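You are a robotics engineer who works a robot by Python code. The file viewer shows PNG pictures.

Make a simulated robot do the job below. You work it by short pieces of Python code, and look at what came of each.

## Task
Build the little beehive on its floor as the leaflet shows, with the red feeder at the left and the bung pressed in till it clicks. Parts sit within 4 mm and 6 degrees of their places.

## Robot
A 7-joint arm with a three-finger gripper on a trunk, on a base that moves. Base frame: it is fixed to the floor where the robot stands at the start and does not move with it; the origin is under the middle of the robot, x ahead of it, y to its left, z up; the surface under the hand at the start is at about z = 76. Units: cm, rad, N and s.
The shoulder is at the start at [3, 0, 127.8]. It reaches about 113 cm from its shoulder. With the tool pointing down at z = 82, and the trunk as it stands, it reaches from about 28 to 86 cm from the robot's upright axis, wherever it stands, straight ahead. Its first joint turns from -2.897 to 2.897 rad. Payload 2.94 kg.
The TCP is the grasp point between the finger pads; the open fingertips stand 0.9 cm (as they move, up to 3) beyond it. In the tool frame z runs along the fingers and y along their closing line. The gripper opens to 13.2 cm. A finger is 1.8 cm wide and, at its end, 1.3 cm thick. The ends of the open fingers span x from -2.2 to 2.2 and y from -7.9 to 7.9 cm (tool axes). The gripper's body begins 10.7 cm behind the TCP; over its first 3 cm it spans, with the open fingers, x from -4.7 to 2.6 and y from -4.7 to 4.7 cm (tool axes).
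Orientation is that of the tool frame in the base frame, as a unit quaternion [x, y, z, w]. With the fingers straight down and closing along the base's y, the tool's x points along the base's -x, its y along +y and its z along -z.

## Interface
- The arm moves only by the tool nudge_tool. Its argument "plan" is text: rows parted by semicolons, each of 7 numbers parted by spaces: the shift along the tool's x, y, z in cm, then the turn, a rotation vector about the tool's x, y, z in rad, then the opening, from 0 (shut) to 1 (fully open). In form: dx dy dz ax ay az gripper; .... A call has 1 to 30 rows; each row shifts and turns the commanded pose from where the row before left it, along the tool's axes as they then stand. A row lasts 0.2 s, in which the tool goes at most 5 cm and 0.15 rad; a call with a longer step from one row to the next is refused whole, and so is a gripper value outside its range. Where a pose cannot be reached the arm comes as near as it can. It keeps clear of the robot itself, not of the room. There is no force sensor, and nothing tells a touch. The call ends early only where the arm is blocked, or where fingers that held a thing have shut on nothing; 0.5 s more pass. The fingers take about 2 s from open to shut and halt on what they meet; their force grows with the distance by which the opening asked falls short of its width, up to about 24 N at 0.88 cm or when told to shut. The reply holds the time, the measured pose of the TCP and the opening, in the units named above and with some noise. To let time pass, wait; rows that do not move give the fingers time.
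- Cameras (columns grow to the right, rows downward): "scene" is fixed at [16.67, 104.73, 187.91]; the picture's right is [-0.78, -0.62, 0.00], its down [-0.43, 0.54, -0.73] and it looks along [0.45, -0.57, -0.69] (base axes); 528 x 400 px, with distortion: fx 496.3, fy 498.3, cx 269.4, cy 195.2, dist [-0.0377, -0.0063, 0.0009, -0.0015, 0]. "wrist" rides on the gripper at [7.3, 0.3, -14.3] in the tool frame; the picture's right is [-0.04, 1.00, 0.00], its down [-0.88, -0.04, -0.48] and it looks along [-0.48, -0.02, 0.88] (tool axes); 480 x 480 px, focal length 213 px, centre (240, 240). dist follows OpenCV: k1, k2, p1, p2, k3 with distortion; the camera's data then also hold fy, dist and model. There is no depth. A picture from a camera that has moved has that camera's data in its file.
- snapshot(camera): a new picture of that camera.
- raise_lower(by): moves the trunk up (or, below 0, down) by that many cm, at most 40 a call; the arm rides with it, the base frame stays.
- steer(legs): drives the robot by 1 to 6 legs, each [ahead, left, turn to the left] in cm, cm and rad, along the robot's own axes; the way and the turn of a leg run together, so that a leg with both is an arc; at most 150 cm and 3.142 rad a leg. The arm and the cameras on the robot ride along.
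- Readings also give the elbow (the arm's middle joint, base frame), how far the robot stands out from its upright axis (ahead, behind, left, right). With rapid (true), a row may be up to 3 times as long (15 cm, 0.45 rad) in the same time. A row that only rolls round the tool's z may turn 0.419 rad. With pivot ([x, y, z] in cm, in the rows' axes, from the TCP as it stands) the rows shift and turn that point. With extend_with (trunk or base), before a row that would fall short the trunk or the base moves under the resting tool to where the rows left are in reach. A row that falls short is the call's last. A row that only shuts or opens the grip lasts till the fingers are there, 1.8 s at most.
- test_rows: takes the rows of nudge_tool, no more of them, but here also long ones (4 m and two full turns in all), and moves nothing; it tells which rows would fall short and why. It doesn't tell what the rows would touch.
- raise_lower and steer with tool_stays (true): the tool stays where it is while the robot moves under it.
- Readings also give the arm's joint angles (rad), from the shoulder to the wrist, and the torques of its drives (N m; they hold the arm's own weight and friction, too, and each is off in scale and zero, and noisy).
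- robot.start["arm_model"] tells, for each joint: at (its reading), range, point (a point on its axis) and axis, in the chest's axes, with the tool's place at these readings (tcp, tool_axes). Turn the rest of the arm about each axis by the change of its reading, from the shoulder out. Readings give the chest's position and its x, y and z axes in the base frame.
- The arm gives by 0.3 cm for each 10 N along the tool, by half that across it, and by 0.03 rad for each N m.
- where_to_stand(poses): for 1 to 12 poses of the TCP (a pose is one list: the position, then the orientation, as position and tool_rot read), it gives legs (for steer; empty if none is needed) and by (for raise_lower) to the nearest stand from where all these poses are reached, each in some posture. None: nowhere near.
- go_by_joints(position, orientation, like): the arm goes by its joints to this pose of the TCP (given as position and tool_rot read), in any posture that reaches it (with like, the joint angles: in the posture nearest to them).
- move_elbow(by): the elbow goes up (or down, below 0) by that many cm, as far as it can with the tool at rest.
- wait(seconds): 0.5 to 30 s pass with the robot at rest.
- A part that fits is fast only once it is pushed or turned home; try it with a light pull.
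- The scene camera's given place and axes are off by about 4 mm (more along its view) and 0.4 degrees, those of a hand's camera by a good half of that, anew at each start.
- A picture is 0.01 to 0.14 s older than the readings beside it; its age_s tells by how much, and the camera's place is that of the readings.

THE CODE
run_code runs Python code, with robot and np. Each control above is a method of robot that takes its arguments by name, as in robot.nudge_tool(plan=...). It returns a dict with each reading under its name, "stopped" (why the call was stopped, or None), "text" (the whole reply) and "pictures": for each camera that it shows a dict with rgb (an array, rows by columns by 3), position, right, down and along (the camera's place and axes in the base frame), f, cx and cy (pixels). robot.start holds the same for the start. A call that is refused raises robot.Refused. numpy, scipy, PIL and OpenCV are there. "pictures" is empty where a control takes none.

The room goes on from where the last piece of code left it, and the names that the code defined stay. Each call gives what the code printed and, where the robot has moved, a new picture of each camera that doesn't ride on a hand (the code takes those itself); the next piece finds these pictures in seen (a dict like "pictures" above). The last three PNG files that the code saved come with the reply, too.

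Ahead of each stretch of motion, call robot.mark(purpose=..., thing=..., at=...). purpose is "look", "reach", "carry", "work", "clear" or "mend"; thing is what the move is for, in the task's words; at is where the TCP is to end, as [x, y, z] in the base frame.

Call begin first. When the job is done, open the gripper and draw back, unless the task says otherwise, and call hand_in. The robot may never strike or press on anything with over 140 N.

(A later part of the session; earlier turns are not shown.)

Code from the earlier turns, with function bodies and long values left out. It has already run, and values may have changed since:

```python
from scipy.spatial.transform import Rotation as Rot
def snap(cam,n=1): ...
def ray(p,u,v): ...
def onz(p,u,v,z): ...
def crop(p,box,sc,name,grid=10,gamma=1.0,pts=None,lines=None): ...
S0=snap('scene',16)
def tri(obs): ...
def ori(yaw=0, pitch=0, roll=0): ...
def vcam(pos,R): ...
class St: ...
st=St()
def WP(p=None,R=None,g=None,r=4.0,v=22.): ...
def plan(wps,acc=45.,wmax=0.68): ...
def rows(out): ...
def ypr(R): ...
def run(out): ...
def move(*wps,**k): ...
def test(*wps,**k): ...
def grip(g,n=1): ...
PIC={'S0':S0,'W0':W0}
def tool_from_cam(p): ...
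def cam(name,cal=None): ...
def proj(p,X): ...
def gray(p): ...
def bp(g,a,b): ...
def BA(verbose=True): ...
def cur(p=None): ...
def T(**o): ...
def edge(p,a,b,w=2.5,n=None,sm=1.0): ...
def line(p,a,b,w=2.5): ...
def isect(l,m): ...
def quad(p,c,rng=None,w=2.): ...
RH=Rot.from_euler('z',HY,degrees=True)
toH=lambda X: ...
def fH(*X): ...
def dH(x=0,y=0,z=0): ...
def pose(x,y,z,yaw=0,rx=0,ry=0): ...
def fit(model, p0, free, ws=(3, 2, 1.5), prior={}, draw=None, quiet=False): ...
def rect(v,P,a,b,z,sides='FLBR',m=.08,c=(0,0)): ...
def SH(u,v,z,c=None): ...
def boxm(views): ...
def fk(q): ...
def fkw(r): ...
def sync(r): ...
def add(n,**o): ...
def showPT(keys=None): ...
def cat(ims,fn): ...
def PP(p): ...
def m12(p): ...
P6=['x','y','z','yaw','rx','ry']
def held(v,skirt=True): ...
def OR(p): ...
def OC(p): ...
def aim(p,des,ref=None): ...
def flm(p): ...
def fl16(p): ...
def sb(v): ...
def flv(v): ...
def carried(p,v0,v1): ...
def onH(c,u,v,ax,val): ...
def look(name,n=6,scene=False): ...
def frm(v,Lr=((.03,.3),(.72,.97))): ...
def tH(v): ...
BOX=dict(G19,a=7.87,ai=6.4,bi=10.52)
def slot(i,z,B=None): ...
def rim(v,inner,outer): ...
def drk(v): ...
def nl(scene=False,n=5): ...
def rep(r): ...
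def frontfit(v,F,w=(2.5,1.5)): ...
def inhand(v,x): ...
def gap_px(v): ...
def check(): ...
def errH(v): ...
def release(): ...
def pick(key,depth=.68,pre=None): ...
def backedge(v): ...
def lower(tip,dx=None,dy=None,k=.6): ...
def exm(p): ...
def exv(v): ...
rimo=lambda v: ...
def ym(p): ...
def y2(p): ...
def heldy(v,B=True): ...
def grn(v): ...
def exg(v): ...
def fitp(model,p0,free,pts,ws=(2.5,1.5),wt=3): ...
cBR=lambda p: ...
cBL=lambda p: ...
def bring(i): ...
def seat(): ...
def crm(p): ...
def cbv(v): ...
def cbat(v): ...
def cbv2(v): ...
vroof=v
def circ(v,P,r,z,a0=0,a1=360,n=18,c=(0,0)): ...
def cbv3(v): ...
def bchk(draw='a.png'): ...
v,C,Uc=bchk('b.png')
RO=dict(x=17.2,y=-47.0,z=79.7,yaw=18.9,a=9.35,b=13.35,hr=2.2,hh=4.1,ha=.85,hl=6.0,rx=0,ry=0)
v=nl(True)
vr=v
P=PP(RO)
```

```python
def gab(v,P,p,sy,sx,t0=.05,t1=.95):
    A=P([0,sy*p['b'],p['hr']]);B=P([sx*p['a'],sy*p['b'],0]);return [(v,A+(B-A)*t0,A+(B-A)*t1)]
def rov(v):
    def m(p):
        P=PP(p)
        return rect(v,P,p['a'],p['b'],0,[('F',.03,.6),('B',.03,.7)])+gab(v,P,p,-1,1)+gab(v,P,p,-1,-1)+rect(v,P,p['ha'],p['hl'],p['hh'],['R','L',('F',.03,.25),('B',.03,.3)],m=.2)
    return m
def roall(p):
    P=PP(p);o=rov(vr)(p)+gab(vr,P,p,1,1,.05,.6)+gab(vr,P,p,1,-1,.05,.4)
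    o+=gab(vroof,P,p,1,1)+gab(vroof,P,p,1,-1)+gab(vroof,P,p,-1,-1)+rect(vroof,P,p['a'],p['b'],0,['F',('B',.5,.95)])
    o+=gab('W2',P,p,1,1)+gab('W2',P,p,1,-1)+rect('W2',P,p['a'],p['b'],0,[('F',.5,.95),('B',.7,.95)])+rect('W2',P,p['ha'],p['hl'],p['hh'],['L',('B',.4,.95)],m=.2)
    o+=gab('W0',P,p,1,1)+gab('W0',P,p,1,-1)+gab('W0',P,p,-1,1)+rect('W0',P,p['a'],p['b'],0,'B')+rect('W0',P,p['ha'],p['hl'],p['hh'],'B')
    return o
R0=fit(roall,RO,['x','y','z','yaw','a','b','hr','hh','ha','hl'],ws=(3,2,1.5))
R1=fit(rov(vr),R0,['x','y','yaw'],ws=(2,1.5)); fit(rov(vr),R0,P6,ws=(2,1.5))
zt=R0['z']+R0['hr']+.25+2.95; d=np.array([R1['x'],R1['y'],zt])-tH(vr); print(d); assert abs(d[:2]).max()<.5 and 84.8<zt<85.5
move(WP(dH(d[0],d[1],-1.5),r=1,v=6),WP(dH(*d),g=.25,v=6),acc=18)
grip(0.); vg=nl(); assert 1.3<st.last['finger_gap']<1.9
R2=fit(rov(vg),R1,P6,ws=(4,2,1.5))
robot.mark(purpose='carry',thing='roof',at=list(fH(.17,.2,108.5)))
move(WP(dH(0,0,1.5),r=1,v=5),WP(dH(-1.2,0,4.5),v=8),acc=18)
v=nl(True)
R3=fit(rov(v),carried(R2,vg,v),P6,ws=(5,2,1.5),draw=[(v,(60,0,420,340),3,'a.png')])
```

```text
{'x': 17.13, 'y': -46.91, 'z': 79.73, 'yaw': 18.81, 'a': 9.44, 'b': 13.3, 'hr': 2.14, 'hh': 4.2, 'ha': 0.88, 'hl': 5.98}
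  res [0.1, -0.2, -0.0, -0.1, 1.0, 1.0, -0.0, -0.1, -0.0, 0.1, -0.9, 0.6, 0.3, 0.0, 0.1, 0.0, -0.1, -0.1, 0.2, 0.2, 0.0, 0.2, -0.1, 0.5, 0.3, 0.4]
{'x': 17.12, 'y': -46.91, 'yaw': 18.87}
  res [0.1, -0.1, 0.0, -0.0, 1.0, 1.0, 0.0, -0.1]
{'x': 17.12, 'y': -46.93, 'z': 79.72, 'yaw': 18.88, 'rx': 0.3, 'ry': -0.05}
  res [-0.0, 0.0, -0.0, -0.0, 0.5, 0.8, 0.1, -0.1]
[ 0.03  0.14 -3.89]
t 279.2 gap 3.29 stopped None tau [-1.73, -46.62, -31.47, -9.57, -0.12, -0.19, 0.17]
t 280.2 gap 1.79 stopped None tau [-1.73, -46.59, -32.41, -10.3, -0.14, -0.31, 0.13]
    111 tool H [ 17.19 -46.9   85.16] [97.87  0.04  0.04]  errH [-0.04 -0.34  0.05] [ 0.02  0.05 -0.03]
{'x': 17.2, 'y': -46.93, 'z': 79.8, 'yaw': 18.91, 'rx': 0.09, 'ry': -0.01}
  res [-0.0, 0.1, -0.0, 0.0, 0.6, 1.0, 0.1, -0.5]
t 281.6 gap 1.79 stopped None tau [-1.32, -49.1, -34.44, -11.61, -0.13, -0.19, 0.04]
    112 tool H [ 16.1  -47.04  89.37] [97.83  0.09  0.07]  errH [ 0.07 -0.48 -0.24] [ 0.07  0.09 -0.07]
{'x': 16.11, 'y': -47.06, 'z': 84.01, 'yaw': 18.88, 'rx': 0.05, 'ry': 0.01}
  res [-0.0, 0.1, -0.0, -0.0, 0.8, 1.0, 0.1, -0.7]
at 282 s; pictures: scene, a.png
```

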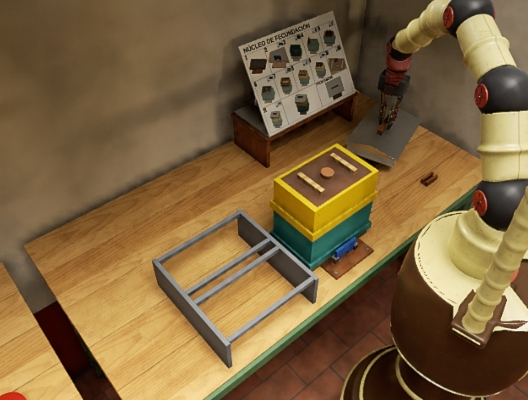

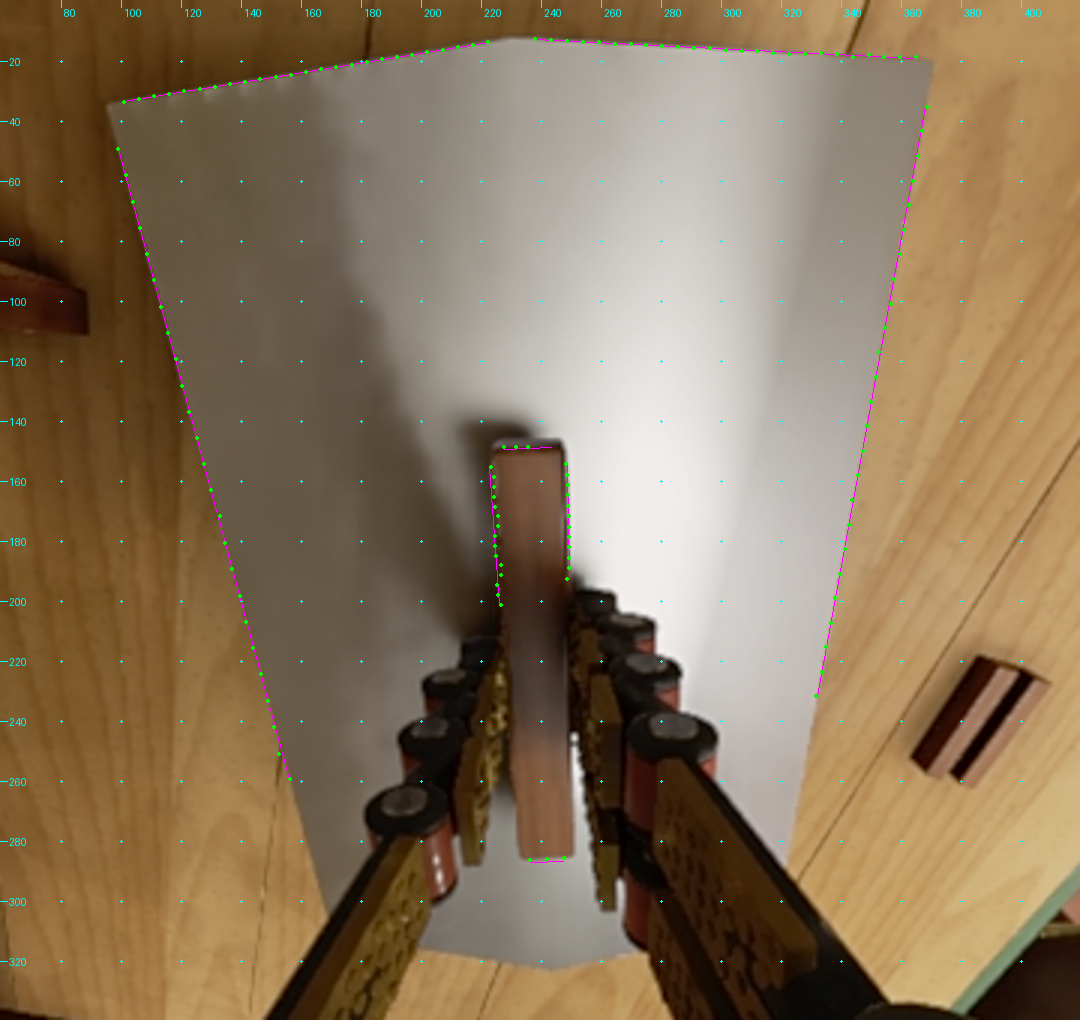

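```python
vg=v; Sref='S'+v[1:]
BOX.update(x=.16,y=.18,yaw=.02,z=100.8)
t,R=aim(R3,dict(x=.17,y=.15,z=100.8+.55+3.66,yaw=.02),cam(vg)['tool']); t=t-RH.apply([-.03,-.32,-.1]); print(toH(t),ypr(R))
ws=[WP(fH(12,-42,115.5),ori(86),r=12,v=18),WP(np.r_[t[:2],115.5],R,r=2,v=18),WP(t,v=3.5)]
test(*ws,acc=22); move(*ws,acc=22)
v=nl(True,8)
R4=fit(rov(v),carried(R3,vg,v),P6,ws=(2,1.5),draw=[(v,(0,0,480,360),3,'a.png')]); print({k:round(float(carried(R3,vg,v)[k]),2) for k in P6})
def ros(v):
    def m(p):
        P=PP(p);return rect(v,P,p['a'],p['b'],0,['F',('B',.5,.95)])+gab(v,P,p,-1,-1,.4,.95)+rect(v,P,p['sa'],p['sb'],-3.64,'L')
    return m
RS=fit(ros('S0'),dict(R0,sa=8.9,sb=13.1),['sb'],ws=(2,1.5))
fit(ros('S0'),RS,['x','y','yaw'],ws=(1.5,1.2))
fit(ros('S'+v[1:]),dict(R4,sa=8.9,sb=RS['sb']),['x','y','yaw'],ws=(1.5,1.2),draw=[('S'+v[1:],(255,110,400,260),7,'b.png')])
fit(rim(Sref,[],'RB'),BOX,['x','y','yaw'],ws=(1.5,1.2));fit(rim(Sref,'FLBR',[]),BOX,['x','y','yaw'],ws=(1.5,1.2));
```

```text
[  0.19   0.5  110.47] [78.98  0.04  0.06]
27 rows every row is in reach
t 287.4 gap 1.79 stopped None tau [-1.67, -23.59, -27.21, -11.91, -0.11, -0.14, 0.07]
    113 tool H [  0.12   0.29 110.34] [79.28 -0.2  -0.11]  errH [-0.07 -0.2  -0.13] [-0.24 -0.16  0.3 ]
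{'x': 0.14, 'y': 0.27, 'z': 104.98, 'yaw': 0.27, 'rx': -0.52, 'ry': -0.19}
  res [-0.0, 0.0, -0.1, -0.1, -0.8, 1.0, 0.0, -0.0]
{'x': 0.15, 'y': 0.24, 'z': 104.98, 'yaw': 0.32, 'rx': -0.24, 'ry': -0.16}
{'sb': 13.07}
  res [-0.2, -0.1, 0.3, -0.0]
{'x': 17.05, 'y': -46.9, 'yaw': 18.96}
  res [-0.1, 0.1, 0.3, 0.0]
{'x': 0.26, 'y': -0.02, 'yaw': 0.15}
  res [0.1, -0.3, 0.6, 0.1]
{'x': 0.21, 'y': 0.06, 'yaw': -0.05}
  res [0.0, 0.0]
{'x': 0.22, 'y': 0.09, 'yaw': -0.08}
  res [0.2, 0.1, -0.2, -0.1]
at 287 s; pictures: scene, a.png, b.png
```

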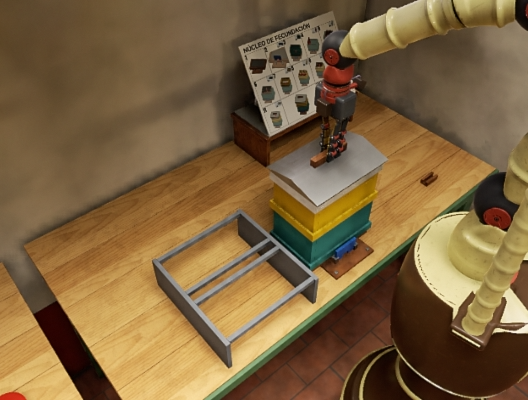

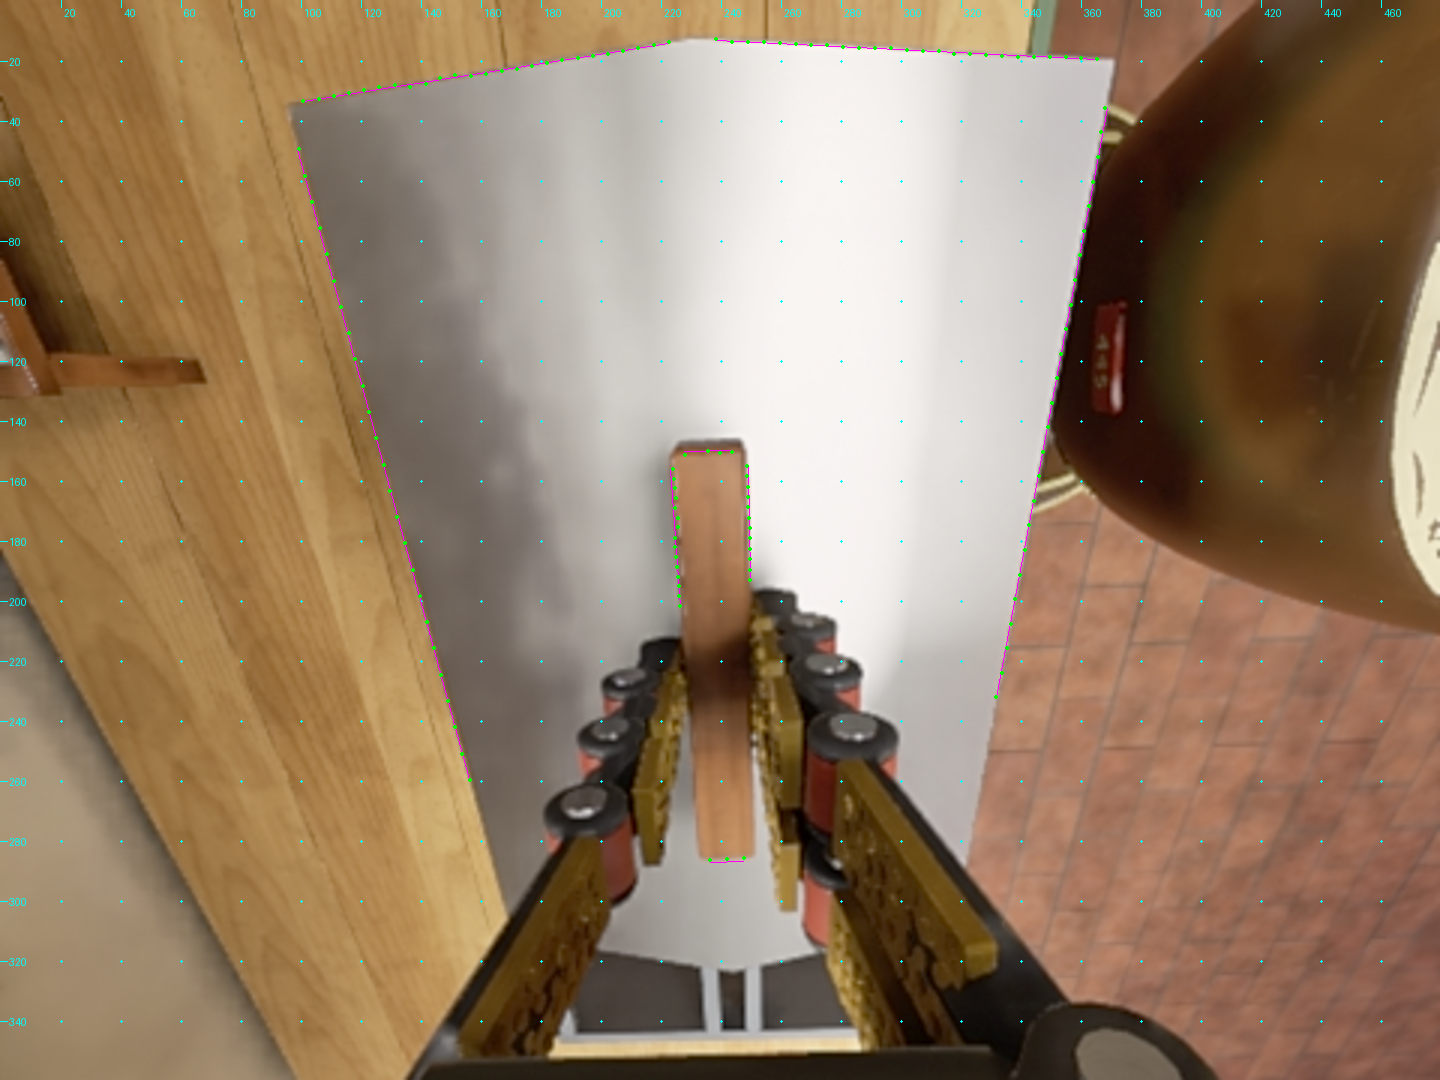

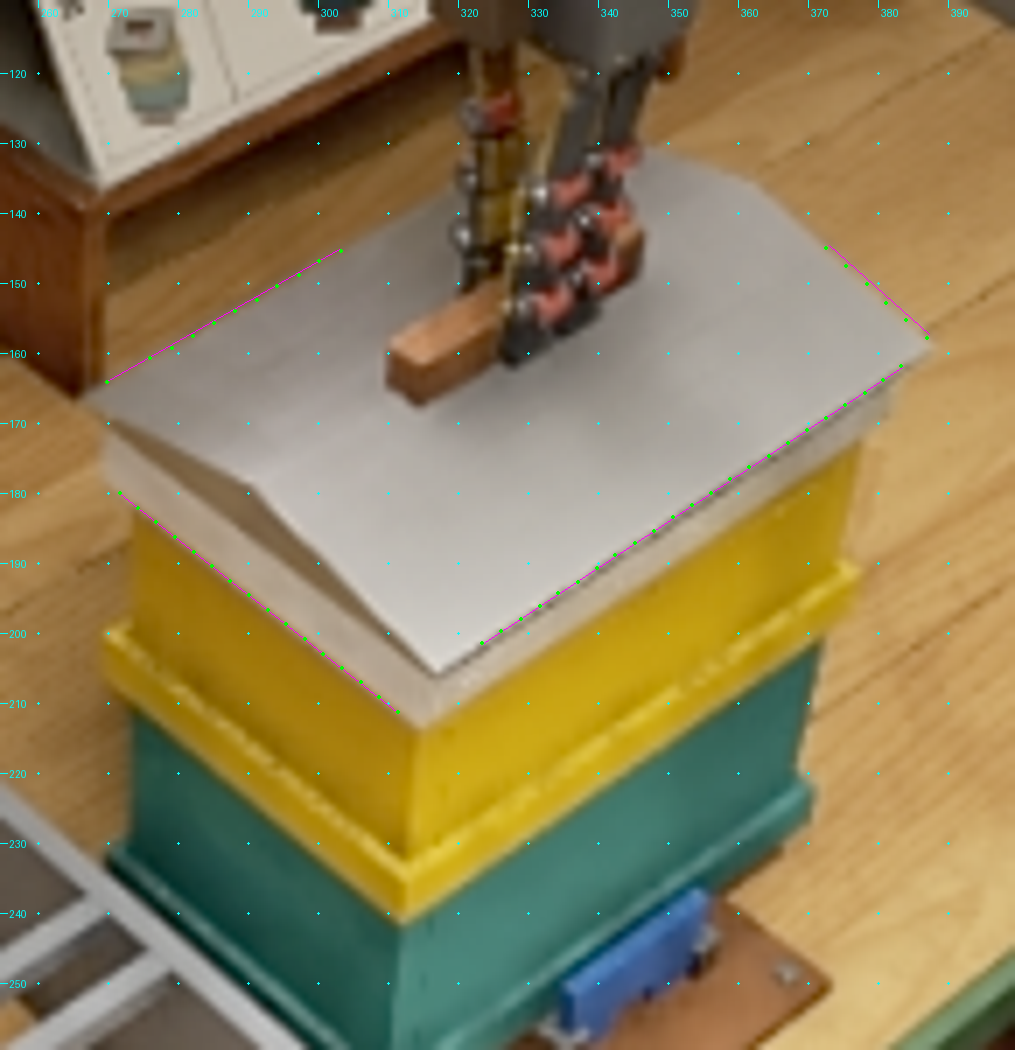

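```python
move(WP(dH(0,.02,-.2),Rot.from_euler('z',-.1,degrees=True)*st.R,r=.1,v=2),WP(dH(0,.02,-1.6),v=2),acc=10)
v=nl(True)
R5=fit(rov(v),carried(R3,vg,v),P6,ws=(4,2,1.5))
crop(cam('S'+v[1:]),(255,110,400,260),6,'b.png',gamma=.7);
```

```text
t 288.8 gap 1.79 stopped None tau [-1.76, -21.76, -26.17, -11.83, 0.15, -0.3, 0.12]
    114 tool H [  0.14   0.34 108.93] [78.97 -0.01 -0.02]  errH [-0.05 -0.18  0.05] [-0.05 -0.08  0.1 ]
{'x': 0.14, 'y': 0.31, 'z': 103.56, 'yaw': 0.01, 'rx': -0.87, 'ry': 0.05}
  res [-0.0, 0.1, -0.1, -0.1, -0.7, 1.0, 0.1, -0.6]
at 289 s; pictures: scene, b.png
```

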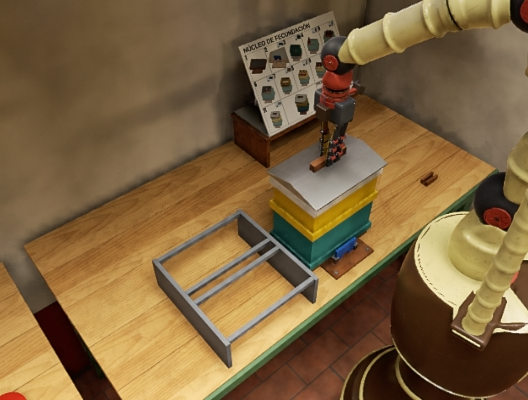

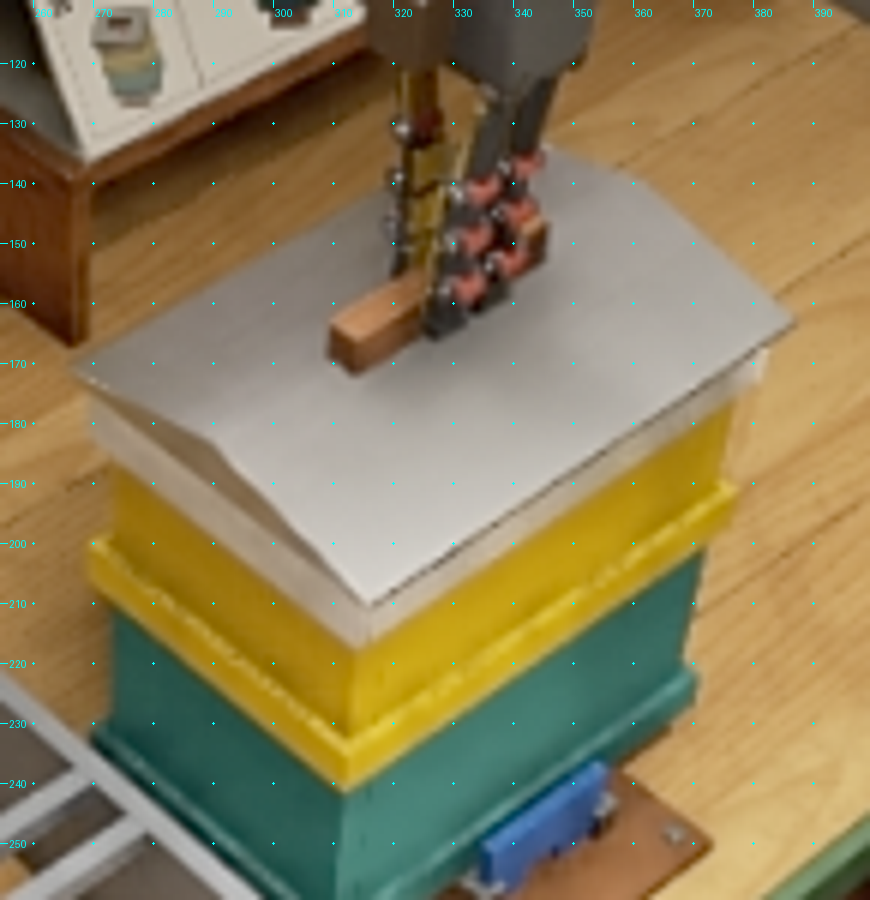

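```python
def rov2(v):
    def m(p):
        P=PP(p)
        return rect(v,P,p['a'],p['b'],0,[('F',.03,.5),('B',.03,.6)])+gab(v,P,p,-1,1)+gab(v,P,p,-1,-1)+gab(v,P,p,1,1,.05,.5)+gab(v,P,p,1,-1,.05,.3)
    return m
for k in('W111','W112','W113','W114'):
    p=fit(rov2(k),carried(R3,vg,k),P6,ws=(3,1.5)); q=carried(p,k,'W111'); print('  in grip',k,np.array([q[j] for j in P6]))
```

```text
{'x': 17.24, 'y': -46.91, 'z': 79.81, 'yaw': 18.84, 'rx': 0.1, 'ry': 0.33}
  res [0.0, -0.0, 0.0, -0.0, -0.0, 0.0]
  in grip W111 [ 17.24 -46.91  79.81  18.84   0.1    0.33]
{'x': 16.16, 'y': -47.04, 'z': 84.03, 'yaw': 18.77, 'rx': 0.09, 'ry': 0.46}
  res [0.0, -0.0, -0.0, -0.1, -0.0, 0.2]
  in grip W112 [ 17.25 -46.9   79.81  18.8    0.03   0.44]
{'x': 0.13, 'y': 0.27, 'z': 105.02, 'yaw': 0.31, 'rx': -0.18, 'ry': -0.31}
  res [0.0, -0.0, -0.1, -0.1, -0.1, 0.0]
  in grip W113 [ 17.18 -46.91  79.84  18.89   0.05  -0.16]
{'x': 0.12, 'y': 0.3, 'z': 103.61, 'yaw': 0.05, 'rx': -0.53, 'ry': -0.08}
  res [-0.0, -0.0, -0.1, -0.1, -0.1, -0.0]
  in grip W114 [ 17.18 -46.94  79.84  18.94  -0.48  -0.01]
at 289 s; pictures: none, as the robot has not moved
```

```python
move(WP(dH(.02,-.1,-.1),r=.08,v=1.5),WP(dH(.02,-.1,-.55),v=1.5),acc=10)
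v=nl(True)
p=fit(rov2(v),carried(R3,vg,v),P6,ws=(4,2,1.5))
```

```text
t 289.5 gap 1.79 stopped None tau [-2.43, -16.46, -20.48, -9.59, 0.13, -1.0, 0.15]
    115 tool H [  0.23   0.26 108.82] [78.96  0.41 -0.04]  errH [ 0.01 -0.16  0.49] [ 0.37 -0.1   0.08]
{'x': 0.22, 'y': 0.27, 'z': 103.49, 'yaw': -0.0, 'rx': 0.01, 'ry': -0.06}
  res [0.0, -0.0, -0.1, -0.1, -0.0, 0.1]
at 290 s; pictures: scene
```

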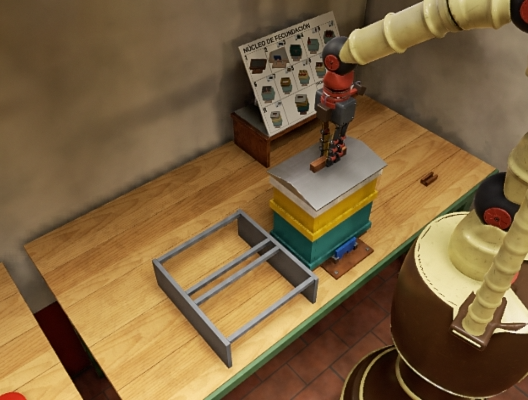

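```python
robot.mark(purpose='clear',thing='roof',at=list(fH(-3,-16,122)))
run([(dH(0,0,.38),st.R,0.)]+[(dH(0,0,.38),st.R,.35)])
v=nl(); RFin=fit(rov2(v),p,P6,ws=(4,2,1.5))
move(WP(dH(0,0,9),r=5,v=14),WP(fH(-3,-16,122),g=1.,v=14),acc=25)
v=nl(True,10)
crop(cam('S'+v[1:]),(250,110,400,290),6,'b.png',gamma=.75,grid=0)
crop(cam(v),(60,100,420,360),3,'a.png',gamma=.75,grid=0)
s='S'+v[1:]
def skirts(p):
    P=PP(p);return rect(s,P,8.55,12.75,0,[('F',.6,.97),'L'])
fit(skirts,dict(x=.18,y=.18,z=90.85,yaw=0),['x','y','yaw'],ws=(1.5,1.2))
fit(ros(s),dict(RFin,sa=8.9,sb=RS['sb']),['x','y','yaw'],ws=(1.5,1.2))
cat([crop(S0,(60,0,528,400),2,'c.png',grid=0),crop(PIC[s],(60,0,528,400),2,'c.png',grid=0)],'c.png')
```

```text
t 291.3 gap 4.57 stopped None tau [-1.72, -20.58, -24.43, -10.52, 0.0, -0.07, 0.04]
    116 tool H [  0.22  -0.02 108.66] [79.01  0.06 -0.29]  errH [ 0.   -0.44 -0.04] [ 0.02 -0.35  0.13]
{'x': 0.14, 'y': 0.14, 'z': 103.44, 'yaw': 0.02, 'rx': 0.11, 'ry': -0.24}
  res [0.0, -0.0, -0.1, -0.0, -0.1, 0.1]
t 294.3 gap 13.16 stopped None tau [-1.94, -15.18, -21.42, -11.68, -0.15, -0.17, 0.08]
    117 tool H [ -2.73 -16.44 121.92] [78.59  0.05  0.09]  errH [ 0.27 -0.44 -0.08] [ 0.    0.03 -0.29]
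{'x': 0.07, 'y': 0.3, 'yaw': -0.02}
  res [-0.0, 0.0]
{'x': 0.25, 'y': 0.04, 'yaw': 0.2}
  res [0.1, -0.3, 0.5, 0.1]
at 294 s; pictures: scene, b.png, a.png, c.png
```

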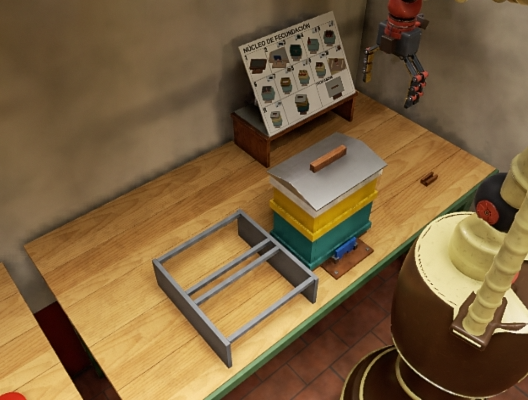

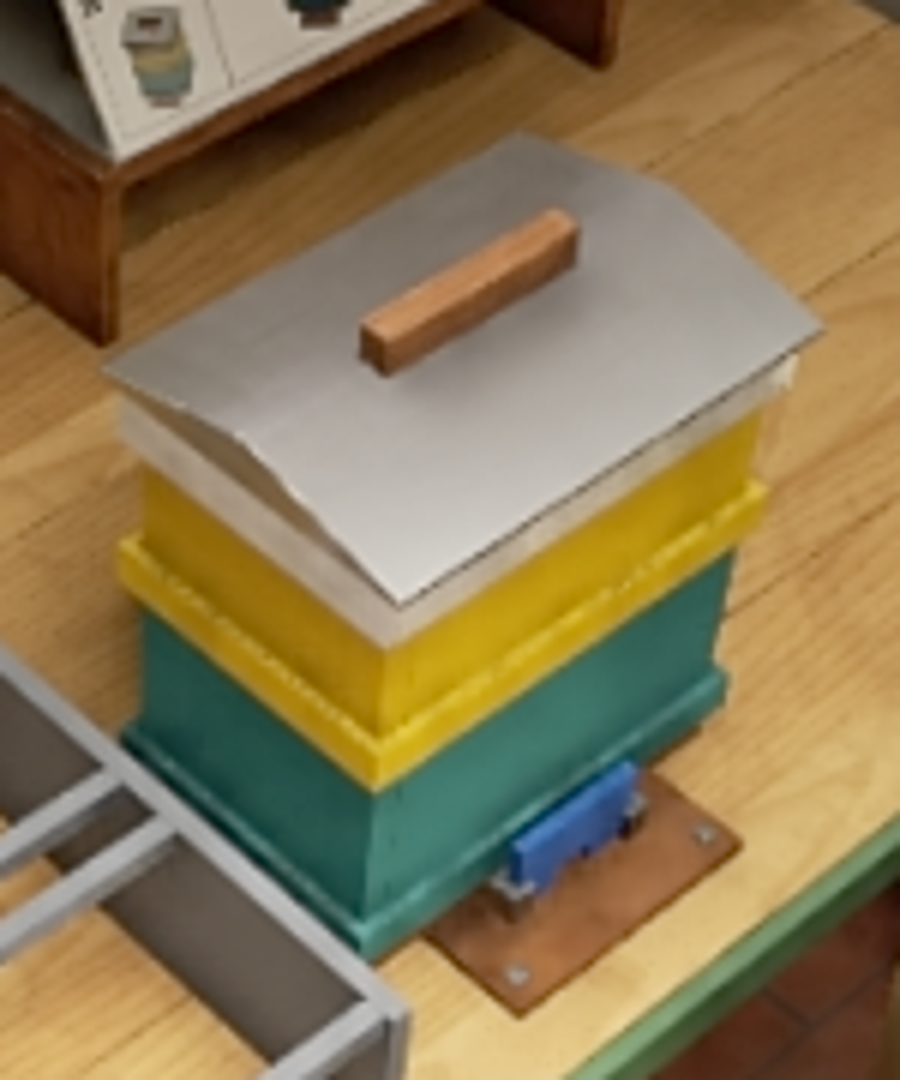

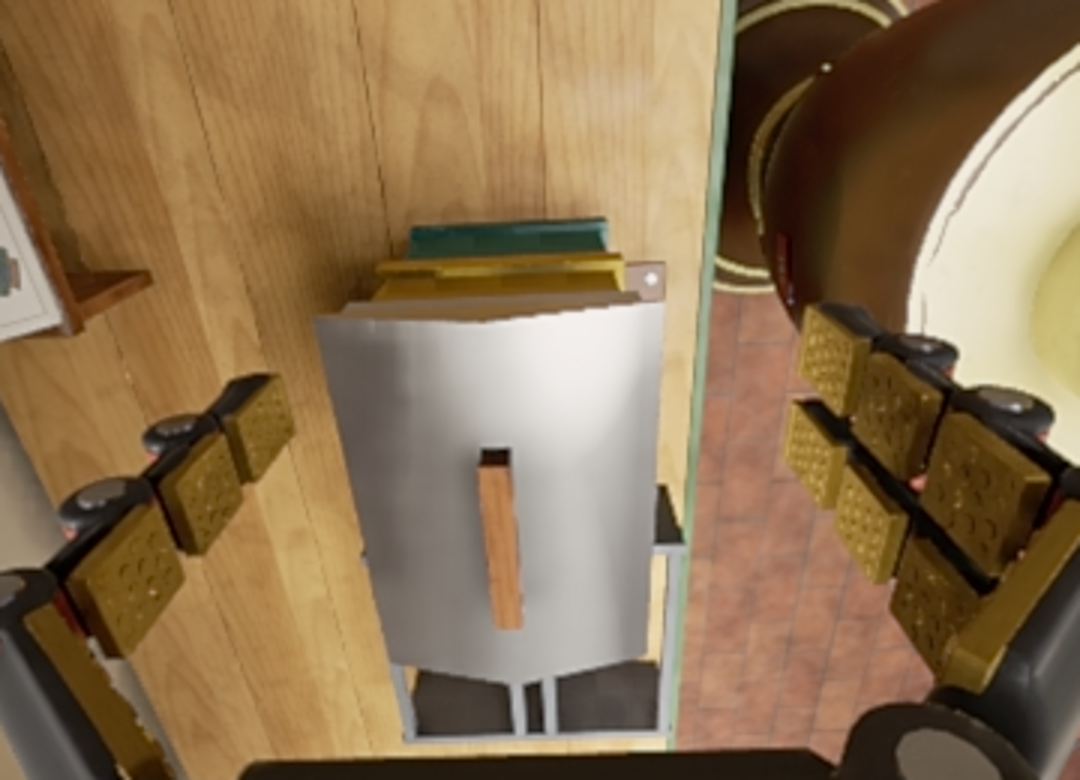

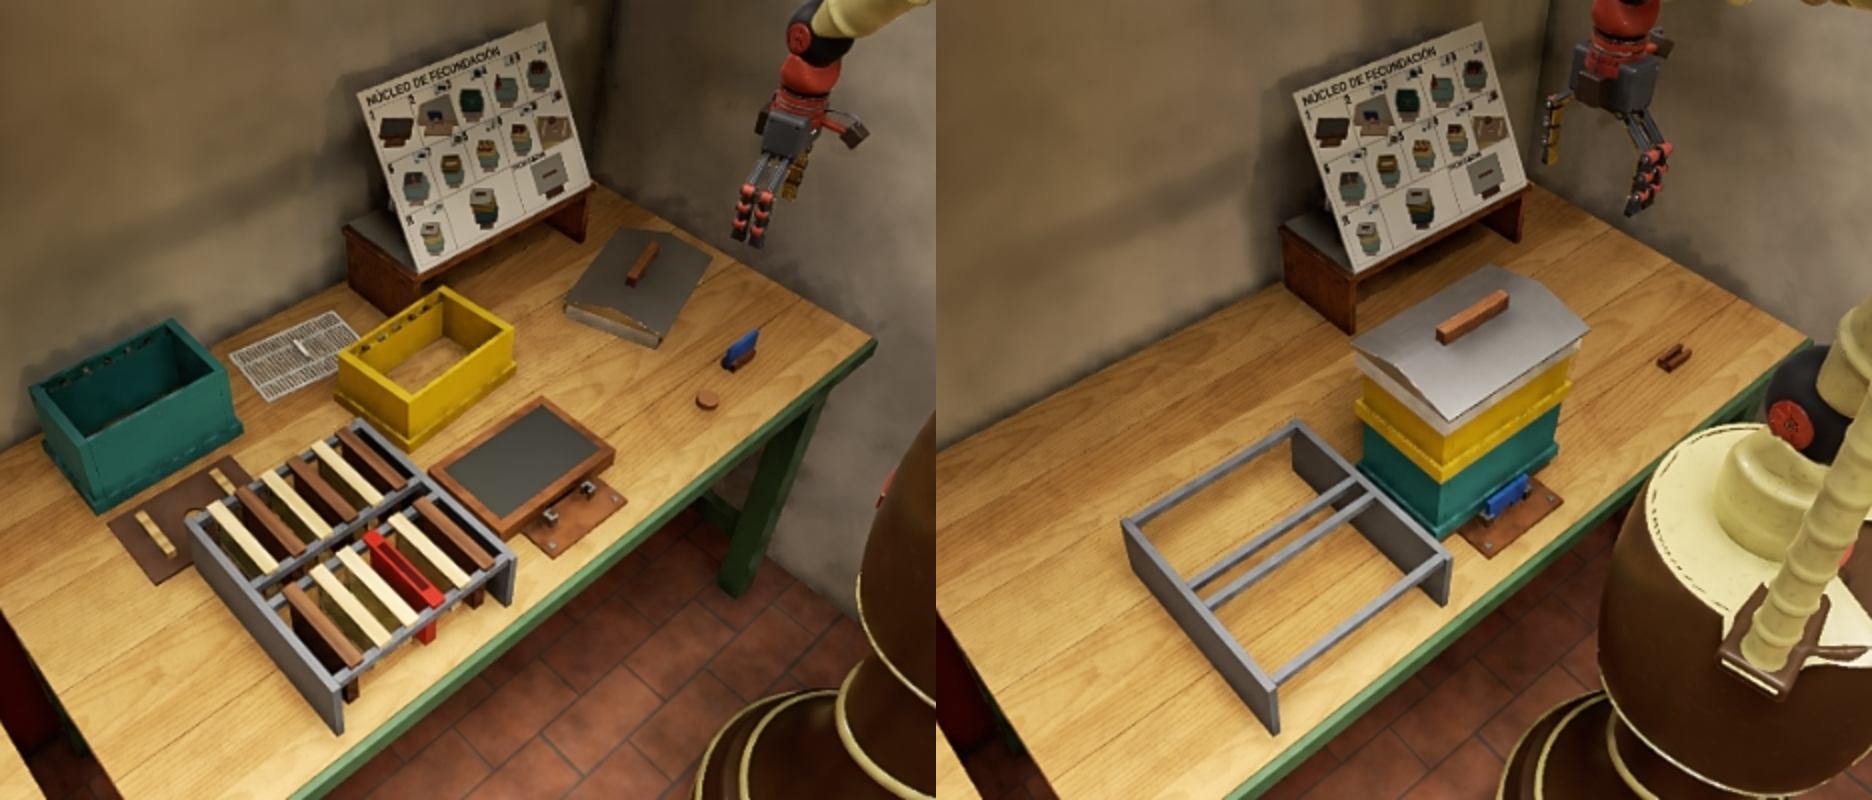

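Request:
hand_in()

```text
Handed in.
```

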